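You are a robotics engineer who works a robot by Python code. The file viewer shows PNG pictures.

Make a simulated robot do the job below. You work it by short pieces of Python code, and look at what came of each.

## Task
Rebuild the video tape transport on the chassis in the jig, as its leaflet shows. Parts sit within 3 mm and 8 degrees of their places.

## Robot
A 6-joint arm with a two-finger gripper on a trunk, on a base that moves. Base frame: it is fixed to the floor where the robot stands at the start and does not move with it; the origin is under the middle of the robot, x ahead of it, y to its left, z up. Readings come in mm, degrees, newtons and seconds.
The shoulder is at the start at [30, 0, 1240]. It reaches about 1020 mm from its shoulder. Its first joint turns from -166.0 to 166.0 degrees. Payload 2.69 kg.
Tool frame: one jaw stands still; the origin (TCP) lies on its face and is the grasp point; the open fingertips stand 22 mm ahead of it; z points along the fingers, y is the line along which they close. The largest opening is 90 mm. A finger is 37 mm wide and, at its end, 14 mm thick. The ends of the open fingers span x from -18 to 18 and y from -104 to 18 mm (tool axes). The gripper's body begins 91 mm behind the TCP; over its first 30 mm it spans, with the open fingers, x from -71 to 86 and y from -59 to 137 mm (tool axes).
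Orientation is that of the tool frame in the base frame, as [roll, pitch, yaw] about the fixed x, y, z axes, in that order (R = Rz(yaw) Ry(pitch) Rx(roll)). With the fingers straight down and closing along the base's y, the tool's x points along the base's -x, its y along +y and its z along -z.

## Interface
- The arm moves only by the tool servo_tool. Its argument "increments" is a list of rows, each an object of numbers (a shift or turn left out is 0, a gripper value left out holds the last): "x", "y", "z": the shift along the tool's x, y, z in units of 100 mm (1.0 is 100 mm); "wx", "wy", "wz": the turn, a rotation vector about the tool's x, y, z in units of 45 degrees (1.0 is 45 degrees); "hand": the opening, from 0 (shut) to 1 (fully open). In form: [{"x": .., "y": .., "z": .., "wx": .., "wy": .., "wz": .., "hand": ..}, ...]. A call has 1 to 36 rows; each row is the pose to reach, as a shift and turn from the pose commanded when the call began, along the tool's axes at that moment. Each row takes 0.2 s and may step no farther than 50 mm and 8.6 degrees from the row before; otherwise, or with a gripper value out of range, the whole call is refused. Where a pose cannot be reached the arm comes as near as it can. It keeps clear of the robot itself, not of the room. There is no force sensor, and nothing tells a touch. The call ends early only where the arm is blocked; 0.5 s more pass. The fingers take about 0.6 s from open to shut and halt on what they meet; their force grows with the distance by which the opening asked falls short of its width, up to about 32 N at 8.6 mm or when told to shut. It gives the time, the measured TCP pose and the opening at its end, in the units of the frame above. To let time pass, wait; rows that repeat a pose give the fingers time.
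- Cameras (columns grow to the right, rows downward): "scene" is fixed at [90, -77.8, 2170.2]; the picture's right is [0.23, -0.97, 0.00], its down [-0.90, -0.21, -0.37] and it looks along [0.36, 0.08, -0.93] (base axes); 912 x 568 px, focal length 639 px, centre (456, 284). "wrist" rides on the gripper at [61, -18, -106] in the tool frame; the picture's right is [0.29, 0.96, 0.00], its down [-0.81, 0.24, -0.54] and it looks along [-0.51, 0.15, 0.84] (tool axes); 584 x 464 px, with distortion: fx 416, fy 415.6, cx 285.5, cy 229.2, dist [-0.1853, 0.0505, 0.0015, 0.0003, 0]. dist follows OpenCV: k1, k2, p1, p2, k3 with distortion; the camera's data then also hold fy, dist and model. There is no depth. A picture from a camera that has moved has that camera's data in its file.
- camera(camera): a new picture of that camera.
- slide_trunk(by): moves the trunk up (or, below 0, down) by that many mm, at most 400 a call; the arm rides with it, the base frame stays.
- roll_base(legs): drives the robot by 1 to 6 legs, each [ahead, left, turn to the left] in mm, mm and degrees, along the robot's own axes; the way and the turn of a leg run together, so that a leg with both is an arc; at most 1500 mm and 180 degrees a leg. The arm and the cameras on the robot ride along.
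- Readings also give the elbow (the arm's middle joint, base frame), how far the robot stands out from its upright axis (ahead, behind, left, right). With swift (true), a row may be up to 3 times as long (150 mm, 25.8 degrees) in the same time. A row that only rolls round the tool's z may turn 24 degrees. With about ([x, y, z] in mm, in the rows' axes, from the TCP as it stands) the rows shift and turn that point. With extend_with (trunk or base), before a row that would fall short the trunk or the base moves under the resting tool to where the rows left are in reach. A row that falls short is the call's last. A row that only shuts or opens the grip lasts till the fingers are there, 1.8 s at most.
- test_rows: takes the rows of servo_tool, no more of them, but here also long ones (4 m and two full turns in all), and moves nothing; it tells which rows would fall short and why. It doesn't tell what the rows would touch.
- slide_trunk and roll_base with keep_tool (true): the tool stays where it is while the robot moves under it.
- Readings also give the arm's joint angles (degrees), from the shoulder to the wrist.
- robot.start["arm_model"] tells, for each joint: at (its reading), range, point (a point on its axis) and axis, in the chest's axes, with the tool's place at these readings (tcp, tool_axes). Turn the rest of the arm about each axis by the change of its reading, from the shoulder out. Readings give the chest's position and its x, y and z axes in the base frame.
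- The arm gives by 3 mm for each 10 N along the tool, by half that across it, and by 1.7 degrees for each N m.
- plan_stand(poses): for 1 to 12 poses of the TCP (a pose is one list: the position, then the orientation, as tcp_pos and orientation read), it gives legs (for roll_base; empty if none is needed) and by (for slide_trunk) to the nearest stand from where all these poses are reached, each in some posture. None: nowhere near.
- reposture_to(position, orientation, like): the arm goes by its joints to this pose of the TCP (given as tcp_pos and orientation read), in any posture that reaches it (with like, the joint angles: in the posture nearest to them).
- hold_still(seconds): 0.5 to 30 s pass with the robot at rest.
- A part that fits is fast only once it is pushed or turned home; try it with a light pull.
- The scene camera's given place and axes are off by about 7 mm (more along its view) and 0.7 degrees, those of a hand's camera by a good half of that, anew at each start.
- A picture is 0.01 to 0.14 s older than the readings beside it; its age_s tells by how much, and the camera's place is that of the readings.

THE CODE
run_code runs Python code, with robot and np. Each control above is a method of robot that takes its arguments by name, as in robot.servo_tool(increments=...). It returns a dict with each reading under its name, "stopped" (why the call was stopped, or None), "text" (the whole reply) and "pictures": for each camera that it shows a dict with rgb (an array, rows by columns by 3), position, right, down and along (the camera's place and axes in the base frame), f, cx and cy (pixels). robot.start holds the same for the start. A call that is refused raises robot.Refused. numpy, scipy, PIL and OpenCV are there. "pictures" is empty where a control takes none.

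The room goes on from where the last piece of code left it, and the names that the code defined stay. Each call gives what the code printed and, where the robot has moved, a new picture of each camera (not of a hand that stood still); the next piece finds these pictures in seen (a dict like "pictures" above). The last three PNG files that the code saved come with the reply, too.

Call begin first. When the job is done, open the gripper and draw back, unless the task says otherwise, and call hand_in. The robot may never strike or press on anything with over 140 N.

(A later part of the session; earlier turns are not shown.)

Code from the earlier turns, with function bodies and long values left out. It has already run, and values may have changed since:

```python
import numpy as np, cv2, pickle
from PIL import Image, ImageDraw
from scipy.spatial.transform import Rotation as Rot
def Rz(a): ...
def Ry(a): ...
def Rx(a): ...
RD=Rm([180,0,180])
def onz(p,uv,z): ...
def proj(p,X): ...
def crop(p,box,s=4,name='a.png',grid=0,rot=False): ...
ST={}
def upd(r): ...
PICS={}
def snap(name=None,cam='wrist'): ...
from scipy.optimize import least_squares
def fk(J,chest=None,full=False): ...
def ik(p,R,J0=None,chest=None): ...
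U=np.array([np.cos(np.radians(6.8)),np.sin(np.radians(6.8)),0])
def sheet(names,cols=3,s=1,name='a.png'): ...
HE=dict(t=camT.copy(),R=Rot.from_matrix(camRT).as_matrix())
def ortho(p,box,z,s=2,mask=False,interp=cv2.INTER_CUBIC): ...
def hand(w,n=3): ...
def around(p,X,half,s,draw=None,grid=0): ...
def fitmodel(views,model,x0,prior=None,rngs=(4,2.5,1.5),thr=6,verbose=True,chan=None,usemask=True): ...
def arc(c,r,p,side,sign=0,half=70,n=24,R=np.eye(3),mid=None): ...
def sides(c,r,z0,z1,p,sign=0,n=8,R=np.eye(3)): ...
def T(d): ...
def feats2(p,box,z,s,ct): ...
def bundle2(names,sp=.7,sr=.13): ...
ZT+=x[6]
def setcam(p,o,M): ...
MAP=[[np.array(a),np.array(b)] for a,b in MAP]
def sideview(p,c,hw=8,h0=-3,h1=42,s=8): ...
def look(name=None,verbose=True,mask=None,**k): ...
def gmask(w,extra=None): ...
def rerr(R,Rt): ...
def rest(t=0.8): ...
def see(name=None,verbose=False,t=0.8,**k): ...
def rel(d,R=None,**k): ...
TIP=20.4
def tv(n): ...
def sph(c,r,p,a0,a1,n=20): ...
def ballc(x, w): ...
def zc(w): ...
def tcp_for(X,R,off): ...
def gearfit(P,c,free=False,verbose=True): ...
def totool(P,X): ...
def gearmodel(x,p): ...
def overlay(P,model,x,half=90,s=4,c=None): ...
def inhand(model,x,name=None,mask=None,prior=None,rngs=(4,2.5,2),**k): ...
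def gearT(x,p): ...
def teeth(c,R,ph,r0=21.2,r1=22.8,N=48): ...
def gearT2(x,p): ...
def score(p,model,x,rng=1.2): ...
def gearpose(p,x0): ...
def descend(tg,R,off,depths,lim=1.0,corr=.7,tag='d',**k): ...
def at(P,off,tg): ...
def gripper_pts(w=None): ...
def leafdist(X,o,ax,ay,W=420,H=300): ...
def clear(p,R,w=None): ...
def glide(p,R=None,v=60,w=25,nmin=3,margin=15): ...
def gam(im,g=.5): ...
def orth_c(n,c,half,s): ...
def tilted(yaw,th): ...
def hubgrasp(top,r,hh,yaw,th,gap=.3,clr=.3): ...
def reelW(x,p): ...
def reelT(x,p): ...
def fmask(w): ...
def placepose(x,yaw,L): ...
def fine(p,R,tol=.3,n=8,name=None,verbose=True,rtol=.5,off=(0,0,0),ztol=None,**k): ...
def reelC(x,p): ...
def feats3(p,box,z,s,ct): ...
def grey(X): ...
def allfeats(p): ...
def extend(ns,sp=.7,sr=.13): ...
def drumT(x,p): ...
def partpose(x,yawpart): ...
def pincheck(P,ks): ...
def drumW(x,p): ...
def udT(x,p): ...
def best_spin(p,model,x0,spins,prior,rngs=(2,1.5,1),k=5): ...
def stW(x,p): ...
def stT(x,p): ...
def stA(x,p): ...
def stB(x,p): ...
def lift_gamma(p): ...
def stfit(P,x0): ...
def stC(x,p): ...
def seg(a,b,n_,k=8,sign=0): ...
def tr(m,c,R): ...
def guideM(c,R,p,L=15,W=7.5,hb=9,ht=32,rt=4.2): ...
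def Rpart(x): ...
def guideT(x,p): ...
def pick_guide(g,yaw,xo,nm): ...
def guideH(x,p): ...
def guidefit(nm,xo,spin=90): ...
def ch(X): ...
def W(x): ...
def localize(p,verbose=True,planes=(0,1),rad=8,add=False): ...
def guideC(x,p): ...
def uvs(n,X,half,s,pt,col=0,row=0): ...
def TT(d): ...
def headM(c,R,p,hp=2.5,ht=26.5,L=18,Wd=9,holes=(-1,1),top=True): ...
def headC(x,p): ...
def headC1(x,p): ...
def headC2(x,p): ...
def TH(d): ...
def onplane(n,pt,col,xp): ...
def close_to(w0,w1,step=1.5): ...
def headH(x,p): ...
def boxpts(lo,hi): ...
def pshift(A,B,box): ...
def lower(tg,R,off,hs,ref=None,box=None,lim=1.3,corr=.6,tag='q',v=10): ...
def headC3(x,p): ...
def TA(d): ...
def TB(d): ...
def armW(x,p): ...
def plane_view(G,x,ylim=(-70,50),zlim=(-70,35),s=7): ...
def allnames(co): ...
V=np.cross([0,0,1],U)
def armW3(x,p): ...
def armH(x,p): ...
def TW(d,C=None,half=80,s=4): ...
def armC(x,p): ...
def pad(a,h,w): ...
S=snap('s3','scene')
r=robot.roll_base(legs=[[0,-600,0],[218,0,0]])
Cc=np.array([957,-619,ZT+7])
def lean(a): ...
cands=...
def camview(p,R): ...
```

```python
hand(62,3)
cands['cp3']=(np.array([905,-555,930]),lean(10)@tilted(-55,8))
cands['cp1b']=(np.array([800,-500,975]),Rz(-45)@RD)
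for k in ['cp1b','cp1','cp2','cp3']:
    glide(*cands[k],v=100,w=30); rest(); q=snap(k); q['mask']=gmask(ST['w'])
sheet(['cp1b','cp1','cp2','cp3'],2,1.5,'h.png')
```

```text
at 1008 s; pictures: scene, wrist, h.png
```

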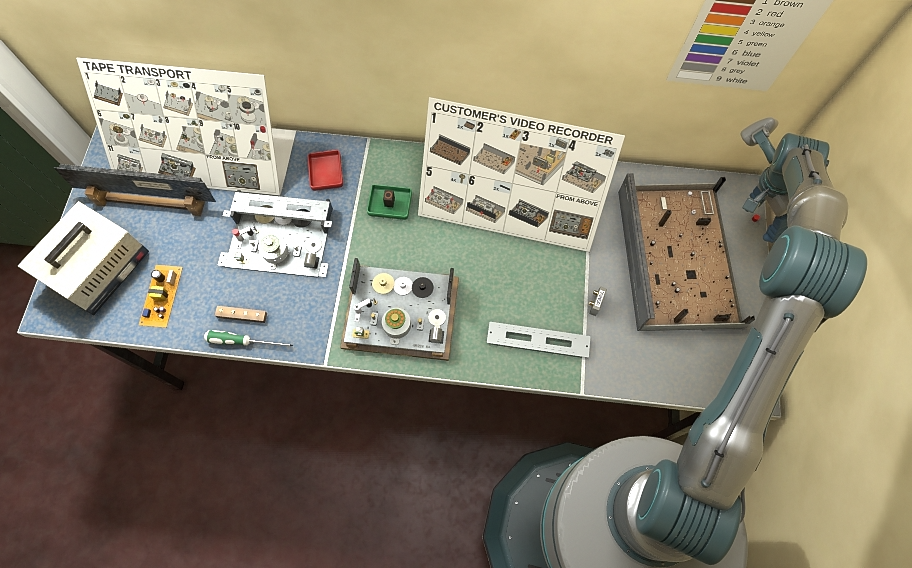

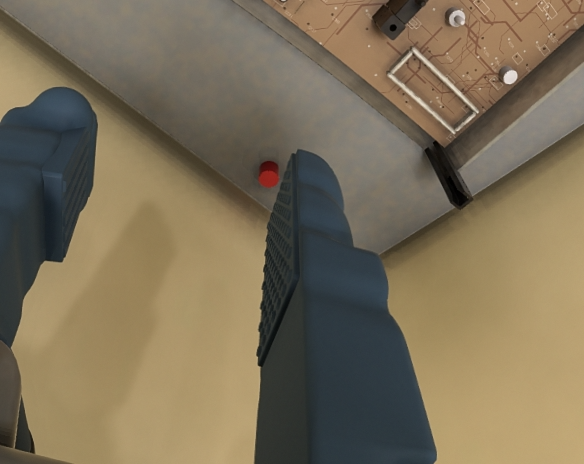

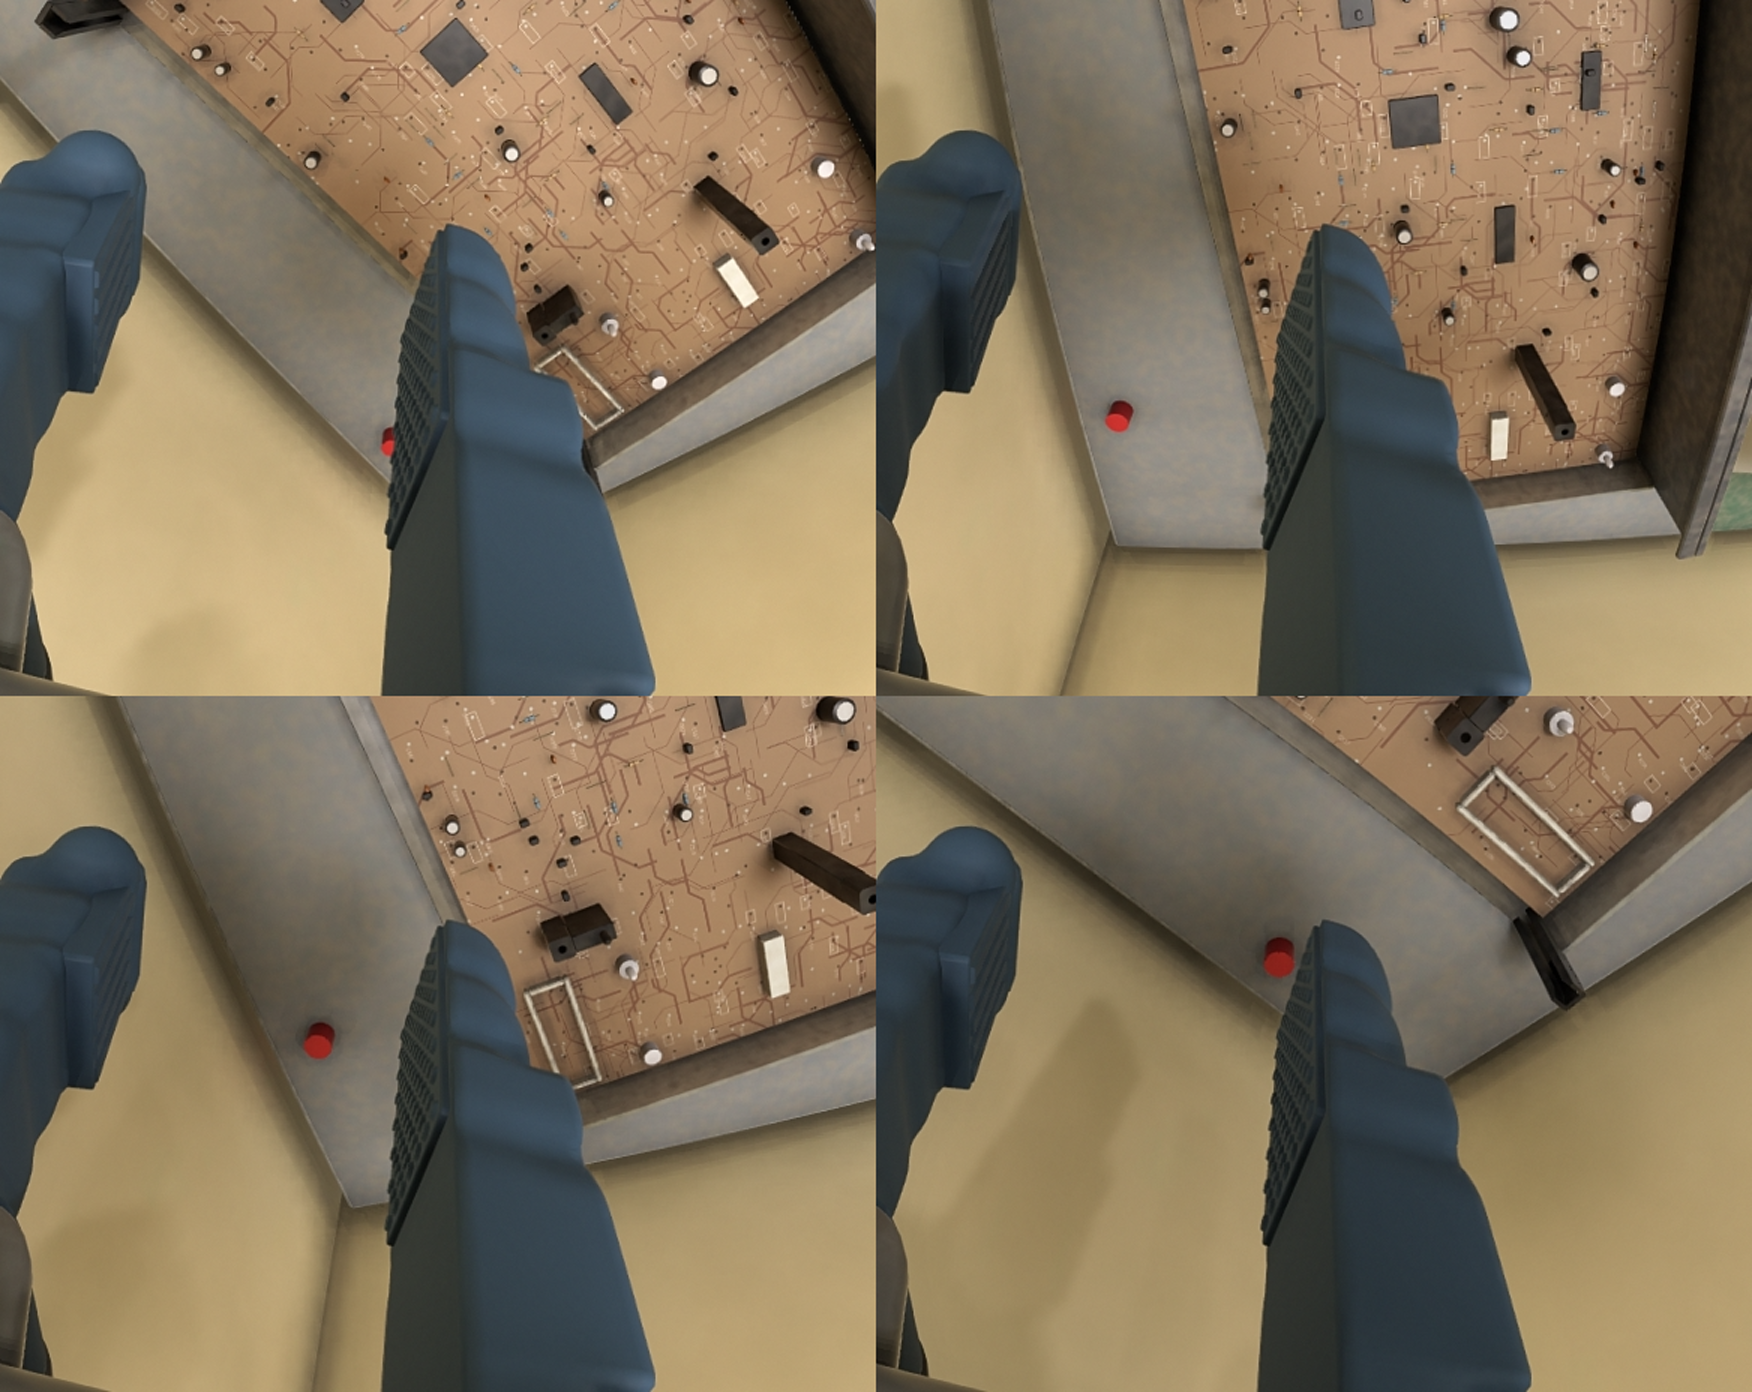

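```python
nm=len(MAP)
try: extend(['cp1b','cp1','cp2','cp3'])
except Exception as e: print('err',e)
print(nm,len(MAP))
for k in ['cp1b','cp1','cp2','cp3']: print(k,PICS[k].get('tv'),PICS[k]['position'])
sheet([around(n,Cc,30,8) for n in ['cp1','cp2','cp3']],3,1,'h.png')
Image.fromarray(np.array(ortho(PICS['cp2'],(820,1120,-700,-480),ZT,4))).save('i.png')
```

```text
med 0.21585886186444306
cp1b [-0.38 -0.56 -0.18 -0.11  0.07 -0.06] 68 0
cp1 [ 0.34  0.62 -0.19  0.07 -0.01  0.02] 89 0
cp2 [ 0.05 -0.04  0.52  0.03 -0.07 -0.  ] 100 0
cp3 [-0.01 -0.03  0.04  0.    0.01  0.04] 70 0
2 2
cp1b [ 799.92 -499.16  975.32] [ 741.51 -463.67 1088.53]
cp1 [ 789.34 -521.58  960.71] [ 721.66 -525.78 1074.25]
cp2 [ 872.05 -543.44  940.12] [ 805.38 -530.02 1053.53]
cp3 [ 905.49 -555.13  930.74] [ 839.02 -500.85 1031.36]
at 1008 s; pictures: h.png, i.png
```

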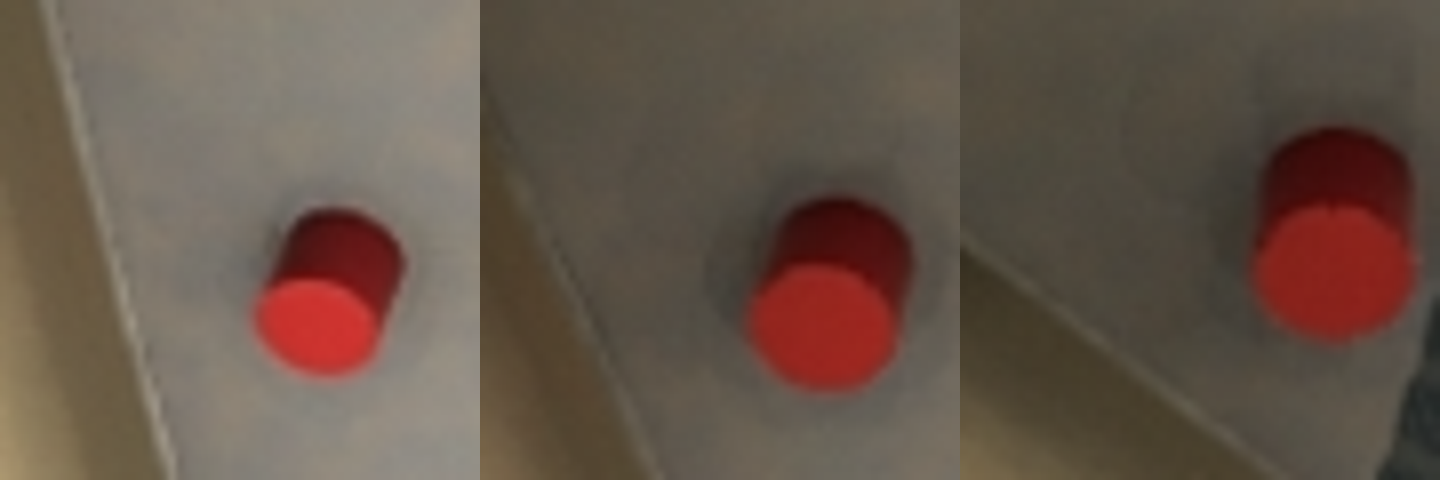

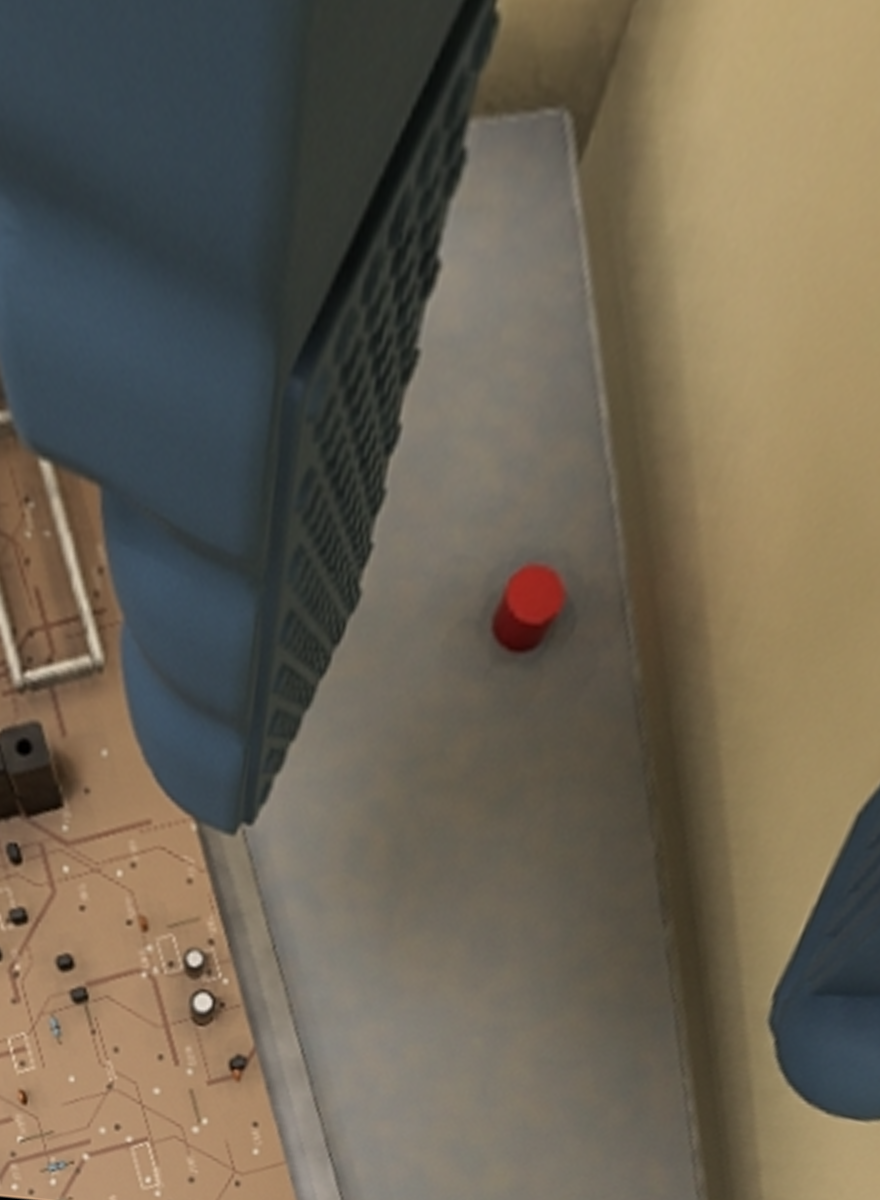

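```python
def redch(p):
    q=dict(p); a=p['rgb'].astype(float); r=np.clip(128+ (a[...,0]-a[...,1])/(a[...,0]+a[...,1]+20)*250,0,255).astype('uint8'); q['rgb']=np.dstack([r,r,r]); return q
def capW(x,p):
    c=np.array([x[0],x[1],ZT+x[2]]); return [arc(c,x[3],p,1,-1,80,20),arc(c+[0,0,x[4]],x[3],p,-1,-1,80,20),sides(c,x[3],2,x[4]-2,p,-1,6)]
VS=[redch(PICS[n]) for n in ['cp1','cp2','cp3']]
xc=fitmodel(VS,capW,[964.5,-610,0,7,13],prior=[3,3,2,1,2],rngs=(5,3,1.5),usemask=False)
sheet([overlay(PICS[n],capW,xc,25,8,c=np.r_[xc[:2],ZT+7]) for n in ['cp1','cp2','cp3']],3,1,'h.png')
ims=[np.array(crop(PICS['cp0'],(130,380,210,460),8,None,10)),np.array(crop(PICS['cp1'],(110,340,190,460),8,None,10)),np.array(crop(PICS['cp2'],(185,320,265,460),8,None,10)),np.array(crop(S,(750,130,830,190),8,None,10))]
sheet([pad(a,1120,640) for a in ims[:3]],3,1,'i.png')
```

```text
fit [ 963.93 -609.87    0.01    6.64   12.73] sd [0.23 0.14 0.4  0.06 0.31] n 156 med 0.16
at 1008 s; pictures: h.png, i.png
```

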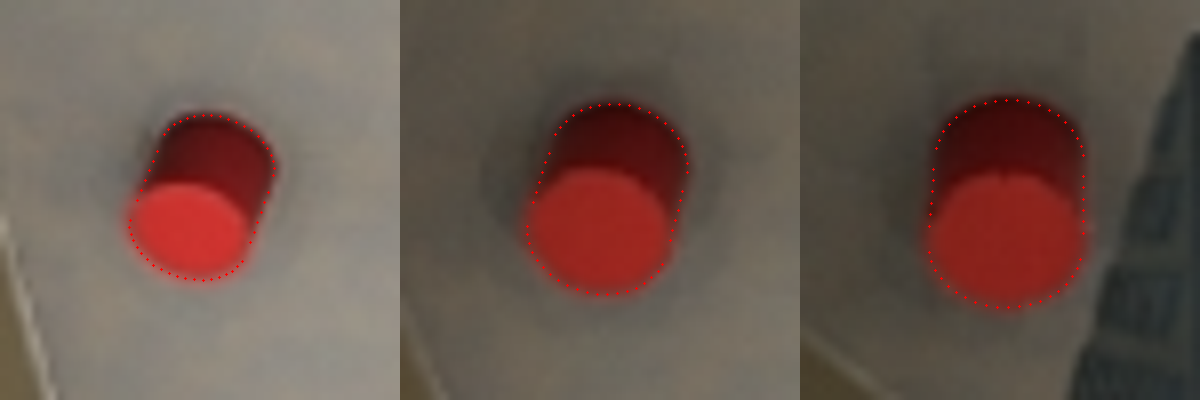

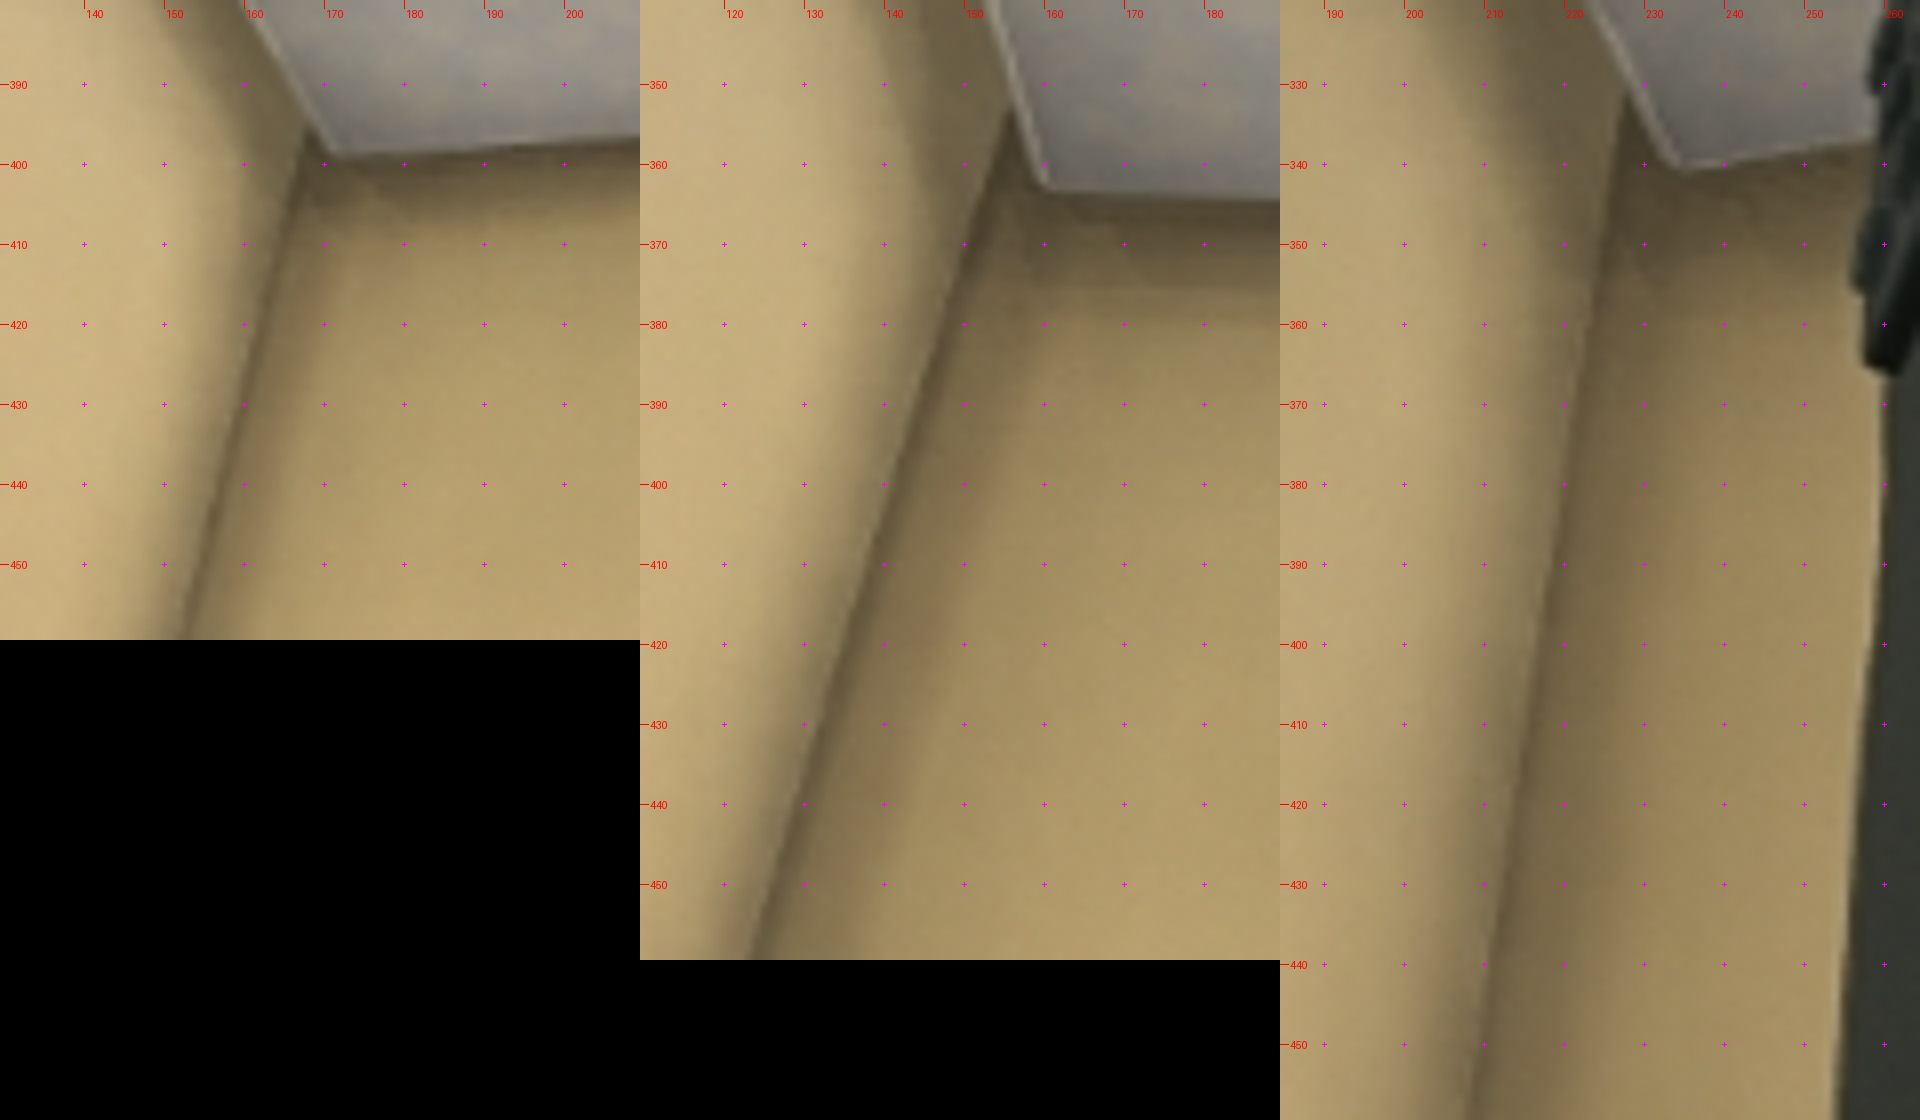

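```python
obs={'cp0':[(167.6,396),(160,427),(152.5,458)],'cp1':[(155.3,354),(139,407),(123,458)],'cp2':[(227.4,332),(218.5,395),(208,457)]}
A_=[];b_=[]
for n,l in obs.items():
    q=PICS[n]
    for uv in l:
        d=onz(q,uv,ZT)-q['position']; d=d[:2]/np.linalg.norm(d[:2]); nn=np.array([-d[1],d[0]]); A_.append(nn); b_.append(nn@q['position'][:2]); print(n,np.degrees(np.arctan2(d[1],d[0])).round(2))
cor=np.linalg.lstsq(np.array(A_),np.array(b_),rcond=None)[0]; print('wall corner',cor,np.array(A_)@cor-b_)
bc=T({'cp0':(171,399.3),'cp1':(159.5,363.3),'cp2':(233.5,340.7)})
e1=onz(PICS['cp2'],(80,0),ZT); e2=onz(PICS['cp1'],(75,0),ZT); print(e1,e2,np.degrees(np.arctan2(*(bc-e2)[1::-1])))
print('gap to right wall',(bc[:2]-cor)@V[:2],'gap to back wall',(cor-bc[:2])@U[:2])
cp=np.r_[xc[:2],ZT]; print('cap to right wall',(cp[:2]-cor)@V[:2],'to back wall',(cor-cp[:2])@U[:2])
ims=[np.array(crop(PICS['cp3'],(400,120,500,220),6,None,10)),np.array(crop(PICS['cp0'],(190,330,290,430),6,None,10)),np.array(crop(S,(680,150,780,250),6,None,10))]
sheet([gam(a,.6) for a in ims],3,1,'i.png')
```

```text
cp0 -21.79
cp0 -21.76
cp0 -21.75
cp1 -15.72
cp1 -15.73
cp1 -15.84
cp2 -19.11
cp2 -18.97
cp2 -19.16
wall corner [1094.01 -630.57] [ 0.61  0.33  0.15  0.04  0.07  0.82 -0.53 -1.25 -0.23]
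[1093.62 -623.08  782.34] maxerr 0.6
[ 790.97 -658.2   783.61] [ 740.72 -665.39  783.61] 6.836750817959336
gap to right wall 7.487565556753977 gap to back wall -0.49686808984846215
cap to right wall 35.95244782213412 to back wall 126.71291706727273
at 1008 s; pictures: i.png
```

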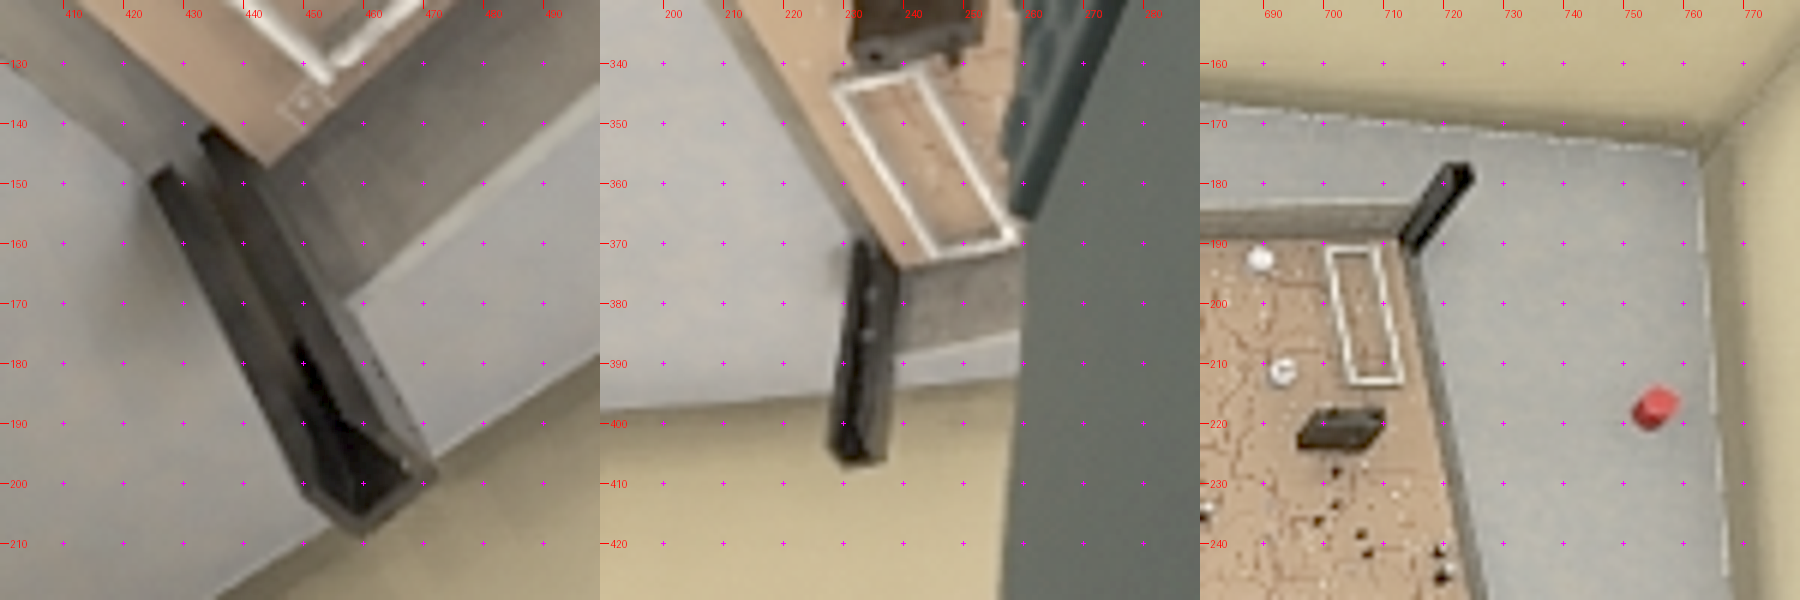

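```python
post1=T({'cp3':(460,201),'cp0':(232,403)})
ip=T({'cp2':(375,169.3),'cp3':(392.7,27.3),'cp1b':(361.5,222)})
print(onz(PICS['cp2'],(404,160),ip[2]))
ip2=T({'cp1':(459,287),'cp1b':(510,160.5),'cp2':(580,135)})
ca=onz(PICS['cp2'],(232,0),ZT+18); cb=onz(PICS['cp3'],(424,146),ZT+18); print(ca,cb)
for nm_,X in [('corner post',post1),('inner post',ip),('inner2',ip2),('side a',ca),('side b',cb)]: print(nm_,(X-cp)@U,(X-cp)@V,X[2]-ZT)
```

```text
[1026.66 -508.68  835.03] maxerr 2.1
[ 917.63 -491.43  815.89] maxerr 1.2
[ 914.42 -472.42  815.89]
[ 889.71 -386.44  860.54] maxerr 0.6
[ 809.66 -562.34  801.61] [1001.46 -510.8   801.61]
corner post 74.26634992672368 93.05690339719816 51.413067123821406
inner post -31.951901995795946 123.09508366802366 32.28073526312187
inner2 -47.24668144090911 230.64968395293934 76.93182351393727
side a -147.55533881091216 65.45960668312512 18.0
side b 48.994734732456166 93.93505168658722 18.0
at 1008 s; pictures: none, as the robot has not moved
```

```python
def body_pts(w):
    G=[gripper_pts(w)[18:]]
    G.append(np.array([[x_,y_,z_] for x_ in (-71,86) for y_ in (-45,45) for z_ in (-91,-135)],float))
    t=np.linspace(0,2*np.pi,16,endpoint=False)
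    for z_,r_ in ((-135,65),(-185,65),(-240,80),(-300,80)): G.append(np.c_[r_*np.cos(t),r_*np.sin(t),np.full(16,z_)])
    G.append(np.array([[x_,y_,-91] for x_ in (-35,0,35) for y_ in (75,110,145)],float))
    G.append(np.array([[x_,y_,-91] for x_ in (50,70,86) for y_ in (-45,0,45)],float))
    return np.vstack(G)
def room(p,R,w):
    X=np.vstack([body_pts(w),gripper_pts(w)[:18]])@R.T+p-cp; u=X@U; v=X@V; h=X[:,2]
    def boxd(u0,u1,v0,v1,hh): return np.sqrt(np.maximum(0,np.maximum(u0-u,u-u1))**2+np.maximum(0,np.maximum(v0-v,v-v1))**2+np.maximum(0,h-hh)**2).min()
    return dict(right=(v+36).min(),back=(127-u).min(),post=boxd(64,84,83,103,56),inner=boxd(-42,-22,113,150,42),case=boxd(-150,80,68,400,24))
def capgrasp(R,xc_,clr=.8,gap=.3,r=7,H=13,w=14,c=None):
    """TCP so that the face stands gap off the cap, the capsule meets it at tool x=xc_, and the lowest finger point is clr over the bench"""
    c=cp if c is None else c
    t=np.linspace(0,2*np.pi,72,endpoint=False); ring=np.vstack([np.c_[r*np.cos(t),r*np.sin(t),np.full(72,h)] for h in (2,H)])
    zc_=TIP-zc(w) if zc(w)>8 else zc(w)
    def f(q):
        ends=np.array([[s_*14,-w-9,zcap] for s_ in (-1,1)])@R.T+q
        low=min((np.array([[s_*16.5,y_,TIP] for s_ in (-1,1) for y_ in (.3,5)])@R.T+q)[:,2].min(),ends[:,2].min()-9)
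        ax=R[:,0]; m=R@[xc_,-w-9,zcap]+q
        return [low-clr,((ring-q)@R)[:,1].max()-(.3-gap),m[:2]@ax[:2]]
    q=least_squares(f,np.array([0,0,20.])).x
    m=R@[xc_,-w-9,zcap]+q; top=((ring-q)@R); top=top[top[:,1].argmax()]
    return c+q,dict(hc=m[2],edge=top,cl=np.hypot(*m[:2])-16,phi=np.degrees(np.arcsin(-R[2,1])) )
print(zc(14),zc(20),zc(24)); zcap=TIP-16.3
res=[]
for yaw in list(range(-110,-39,5))+list(range(70,125,5)):
    for lam in range(-36,37,2):
        for th in (12,14,16):
            R_=Rz(yaw)@RD@Ry(lam)@Rx(-th)
            s_=np.sign(-R_[2,0])
            if room(cp+[0,0,18]-s_*8*R_[:,0],R_,22)['right']<-5: continue
            p_,inf=capgrasp(R_,s_*9.); rm=room(p_,R_,22)
            res.append((min(rm.values()),yaw,lam,th,inf,rm))
res.sort(key=lambda a:-a[0])
for a in [a for a in res if a[1]<0][:8]+[a for a in res if a[1]>0][:8]: print(round(a[0],1),a[1:4],{k:np.round(v,1) for k,v in a[4].items()},{k:int(v) for k,v in a[5].items()})
```

```text
4.087011991213856 5.631606734421922 6.4166076102717255
3.3 (-85, -36, 16) {'hc': np.float64(12.7), 'edge': array([9.8, 0. , 9.7]), 'cl': np.float64(0.8), 'phi': np.float64(-12.9)} {'right': 3, 'back': 4, 'post': 36, 'inner': 4, 'case': 12}
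3.0 (-85, -34, 16) {'hc': np.float64(12.7), 'edge': array([ 9.8, -0. ,  9.7]), 'cl': np.float64(0.8), 'phi': np.float64(-13.2)} {'right': 3, 'back': 4, 'post': 39, 'inner': 4, 'case': 16}
2.8 (-85, -32, 16) {'hc': np.float64(12.6), 'edge': array([9.8, 0. , 9.7]), 'cl': np.float64(0.8), 'phi': np.float64(-13.5)} {'right': 2, 'back': 4, 'post': 41, 'inner': 7, 'case': 20}
2.6 (-85, -30, 16) {'hc': np.float64(12.6), 'edge': array([ 9.8, -0. ,  9.7]), 'cl': np.float64(0.7), 'phi': np.float64(-13.8)} {'right': 2, 'back': 4, 'post': 43, 'inner': 10, 'case': 23}
2.5 (-85, -28, 16) {'hc': np.float64(12.5), 'edge': array([ 9.8, -0. ,  9.6]), 'cl': np.float64(0.7), 'phi': np.float64(-14.1)} {'right': 2, 'back': 4, 'post': 44, 'inner': 14, 'case': 27}
2.3 (-85, -26, 16) {'hc': np.float64(12.4), 'edge': array([9.3, 0. , 9.9]), 'cl': np.float64(0.7), 'phi': np.float64(-14.3)} {'right': 2, 'back': 5, 'post': 45, 'inner': 17, 'case': 31}
1.6 (-80, -36, 14) {'hc': np.float64(13.4), 'edge': array([10.2, -0. ,  9.5]), 'cl': np.float64(0.7), 'phi': np.float64(-11.3)} {'right': 1, 'back': 5, 'post': 36, 'inner': 5, 'case': 14}
1.5 (-80, -36, 16) {'hc': np.float64(12.7), 'edge': array([9.8, 0. , 9.7]), 'cl': np.float64(0.8), 'phi': np.float64(-12.9)} {'right': 1, 'back': 10, 'post': 38, 'inner': 4, 'case': 12}
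7.8 (110, 36, 12) {'hc': np.float64(14.2), 'edge': array([-10.2,  -0. ,   9.6]), 'cl': np.float64(0.7), 'phi': np.float64(-9.7)} {'right': 7, 'back': 31, 'post': 7, 'inner': 20, 'case': 25}
7.7 (115, 34, 14) {'hc': np.float64(13.4), 'edge': array([-10.2,  -0. ,   9.5]), 'cl': np.float64(0.7), 'phi': np.float64(-11.6)} {'right': 7, 'back': 33, 'post': 8, 'inner': 25, 'case': 26}
7.7 (110, 32, 14) {'hc': np.float64(13.4), 'edge': array([-10.2,  -0. ,   9.5]), 'cl': np.float64(0.7), 'phi': np.float64(-11.8)} {'right': 7, 'back': 17, 'post': 9, 'inner': 28, 'case': 30}
7.6 (110, 34, 12) {'hc': np.float64(14.2), 'edge': array([-10.2,  -0. ,   9.7]), 'cl': np.float64(0.7), 'phi': np.float64(-9.9)} {'right': 7, 'back': 29, 'post': 10, 'inner': 24, 'case': 28}
7.6 (110, 34, 14) {'hc': np.float64(13.4), 'edge': array([-10.2,   0. ,   9.5]), 'cl': np.float64(0.7), 'phi': np.float64(-11.6)} {'right': 8, 'back': 19, 'post': 7, 'inner': 24, 'case': 26}
7.5 (120, 36, 16) {'hc': np.float64(12.7), 'edge': array([-9.8, -0. ,  9.7]), 'cl': np.float64(0.8), 'phi': np.float64(-12.9)} {'right': 7, 'back': 41, 'post': 9, 'inner': 22, 'case': 21}
7.4 (110, 32, 16) {'hc': np.float64(12.6), 'edge': array([-9.8, -0. ,  9.7]), 'cl': np.float64(0.8), 'phi': np.float64(-13.5)} {'right': 7, 'back': 7, 'post': 7, 'inner': 27, 'case': 28}
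7.3 (115, 36, 12) {'hc': np.float64(14.2), 'edge': array([-10.2,  -0. ,   9.6]), 'cl': np.float64(0.7), 'phi': np.float64(-9.7)} {'right': 7, 'back': 46, 'post': 10, 'inner': 22, 'case': 25}
at 1008 s; pictures: none, as the robot has not moved
```

```python
cands['cp5']=(np.array([895,-425,960]),Rz(-48)@RD)
cands['cp6']=(np.array([720,-555,935]),Rz(8)@RD)
for k in ['cp5','cp6']: print(k,room(*cands[k],30),clear(*cands[k],30),proj(camview(*cands[k]),np.r_[cor,ZT+30]))
hand(40,3)
glide(np.array([880,-520,960]),Rz(-48)@RD,v=80)
glide(*cands['cp5'],v=80); rest(); q=snap('cp5'); q['mask']=gmask(ST['w'])
glide(np.array([770,-520,960]),Rz(-10)@RD,v=100,w=30)
glide(*cands['cp6'],v=80); rest(); q=snap('cp6'); q['mask']=gmask(ST['w'])
ims=[]
for k in ['cp5','cp6']:
    u,v=np.round(proj(PICS[k],np.r_[cor,ZT+30])/10).astype(int)*10; ims.append(pad(np.array(crop(PICS[k],(u-50,v-50,u+50,min(v+70,464)),8,None,10)),960,800))
sheet(ims,2,1,'i.png')
```

```text
cp5 {'right': np.float64(143.7773473715692), 'back': np.float64(34.89484983227102), 'post': np.float64(161.02230457820988), 'inner': np.float64(117.53474570096675), 'case': np.float64(131.98699036635912)} {'leaf1': np.float64(850.0), 'leaf2': np.float64(69.0), 'back': np.float64(26.0), 'right': np.float64(150.0)} [210.39 379.32]
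cp6 {'right': np.float64(39.386813102804155), 'back': np.float64(282.7350162773088), 'post': np.float64(289.5564037630405), 'inner': np.float64(200.90213166534525), 'case': np.float64(127.69976962609869)} {'leaf1': np.float64(953.0), 'leaf2': np.float64(229.0), 'back': np.float64(282.0), 'right': np.float64(47.0)} [ 69.04 409.32]
at 1018 s; pictures: scene, wrist, i.png
```

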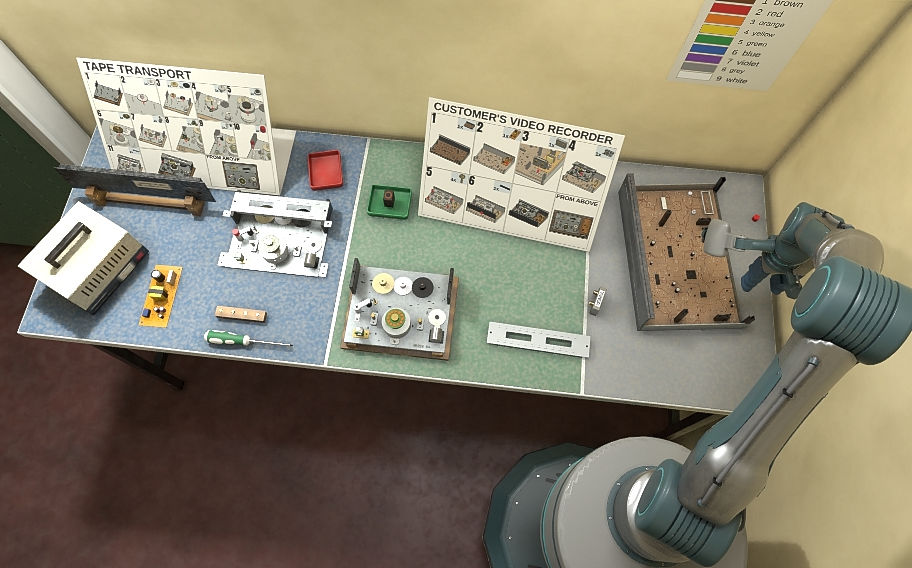

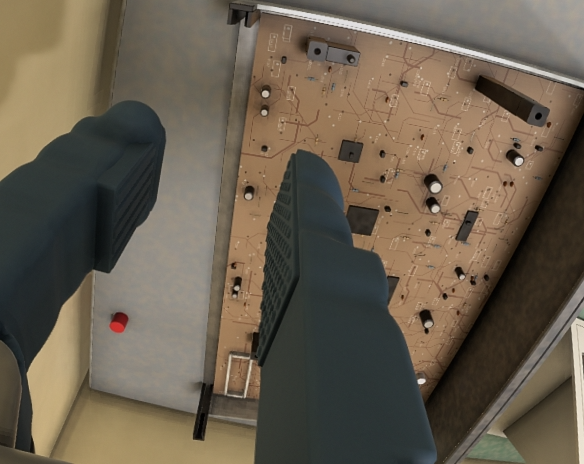

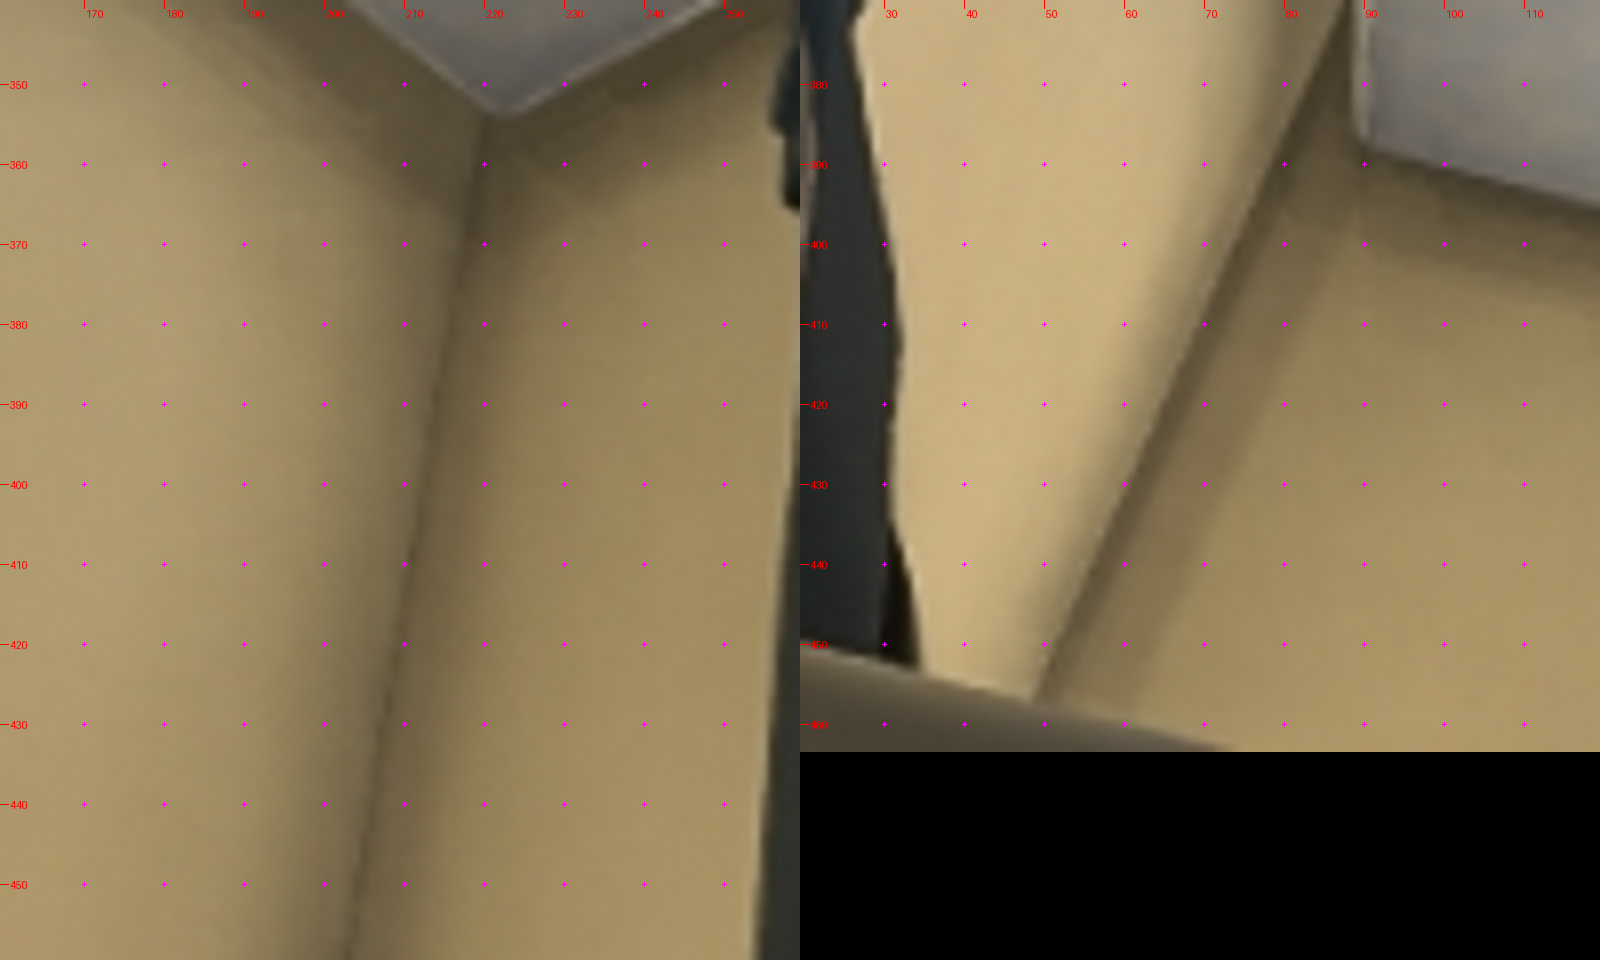

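```python
extend(['cp5','cp6'])
obs.update({'cp5':[(219.7,356),(211,405),(202.7,458)],'cp6':[(86.3,373),(68,412),(49,455)]})
A_=[];b_=[]
for n,l in obs.items():
    q=PICS[n]
    for uv in l:
        d=onz(q,uv,ZT)-q['position']; d=d[:2]/np.linalg.norm(d[:2]); nn=np.array([-d[1],d[0]]); A_.append(nn); b_.append(nn@q['position'][:2])
cor=np.linalg.lstsq(np.array(A_),np.array(b_),rcond=None)[0]; print('wall corner',cor,np.array(A_)@cor-b_)
bc=T({'cp0':(171,399.3),'cp1':(159.5,363.3),'cp2':(233.5,340.7),'cp5':(222.3,354.5),'cp6':(89,388)})
print('gap to right wall',(bc[:2]-cor)@V[:2],'gap to back wall',(cor-bc[:2])@U[:2])
print('cap to right wall',(cp[:2]-cor)@V[:2],'to back wall',(cor-cp[:2])@U[:2])
```

```text
Traceback (most recent call last):
  File "code148", line 1, in <module>
    extend(['cp5','cp6'])
    ~~~~~~^^^^^^^^^^^^^^^
IndexError: too many indices for array: array is 1-dimensional, but 2 were indexed
at 1018 s; pictures: none, as the robot has not moved
```

```python
print([ (type(m),len(m)) for m in MAP])
for k in ['cp5','cp6']:
    try: localize(PICS[k],True)
    except Exception as e: print(k,'err',e)
obs.update({'cp5':[(219.7,356),(211,405),(202.7,458)],'cp6':[(86.3,373),(68,412),(49,455)]})
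A_=[];b_=[]
for n,l in obs.items():
    q=PICS[n]
    for uv in l:
        d=onz(q,uv,ZT)-q['position']; d=d[:2]/np.linalg.norm(d[:2]); nn=np.array([-d[1],d[0]]); A_.append(nn); b_.append(nn@q['position'][:2])
cor=np.linalg.lstsq(np.array(A_),np.array(b_),rcond=None)[0]; print('wall corner',cor,np.array(A_)@cor-b_)
bc=T({'cp0':(171,399.3),'cp1':(159.5,363.3),'cp2':(233.5,340.7),'cp5':(222.3,354.5),'cp6':(89,388)})
print('gap to right wall',(bc[:2]-cor)@V[:2],'gap to back wall',(cor-bc[:2])@U[:2])
print('cap to right wall',(cp[:2]-cor)@V[:2],'to back wall',(cor-cp[:2])@U[:2])
```

```text
[(<class 'list'>, 2), (<class 'list'>, 2)]
loc [ 893.56 -424.06  959.79] dev [-0.44  0.44  0.39  0.02  0.04  0.01] sd [0.43 0.51 0.41] [14, 0] [14, 0] e 0.31
loc [ 721.46 -557.13  936.21] dev [-0.34 -0.23 -0.09 -0.01 -0.01  0.06] sd [0.48 0.44 0.67] [14, 0] [12, 0] e 0.21
wall corner [1102.72 -633.48] [ 1.14  0.85  0.67 -0.4  -0.37  0.4  -0.43 -1.17 -0.12 -0.52  0.12 -0.05 -0.55  0.2   0.2 ]
[1094.76 -622.99  782.04] maxerr 1.1
gap to right wall 11.359466851035444 gap to back wall 6.656348013820455
cap to right wall 39.87479333445983 to back wall 135.01629023384558
at 1018 s; pictures: none, as the robot has not moved
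```

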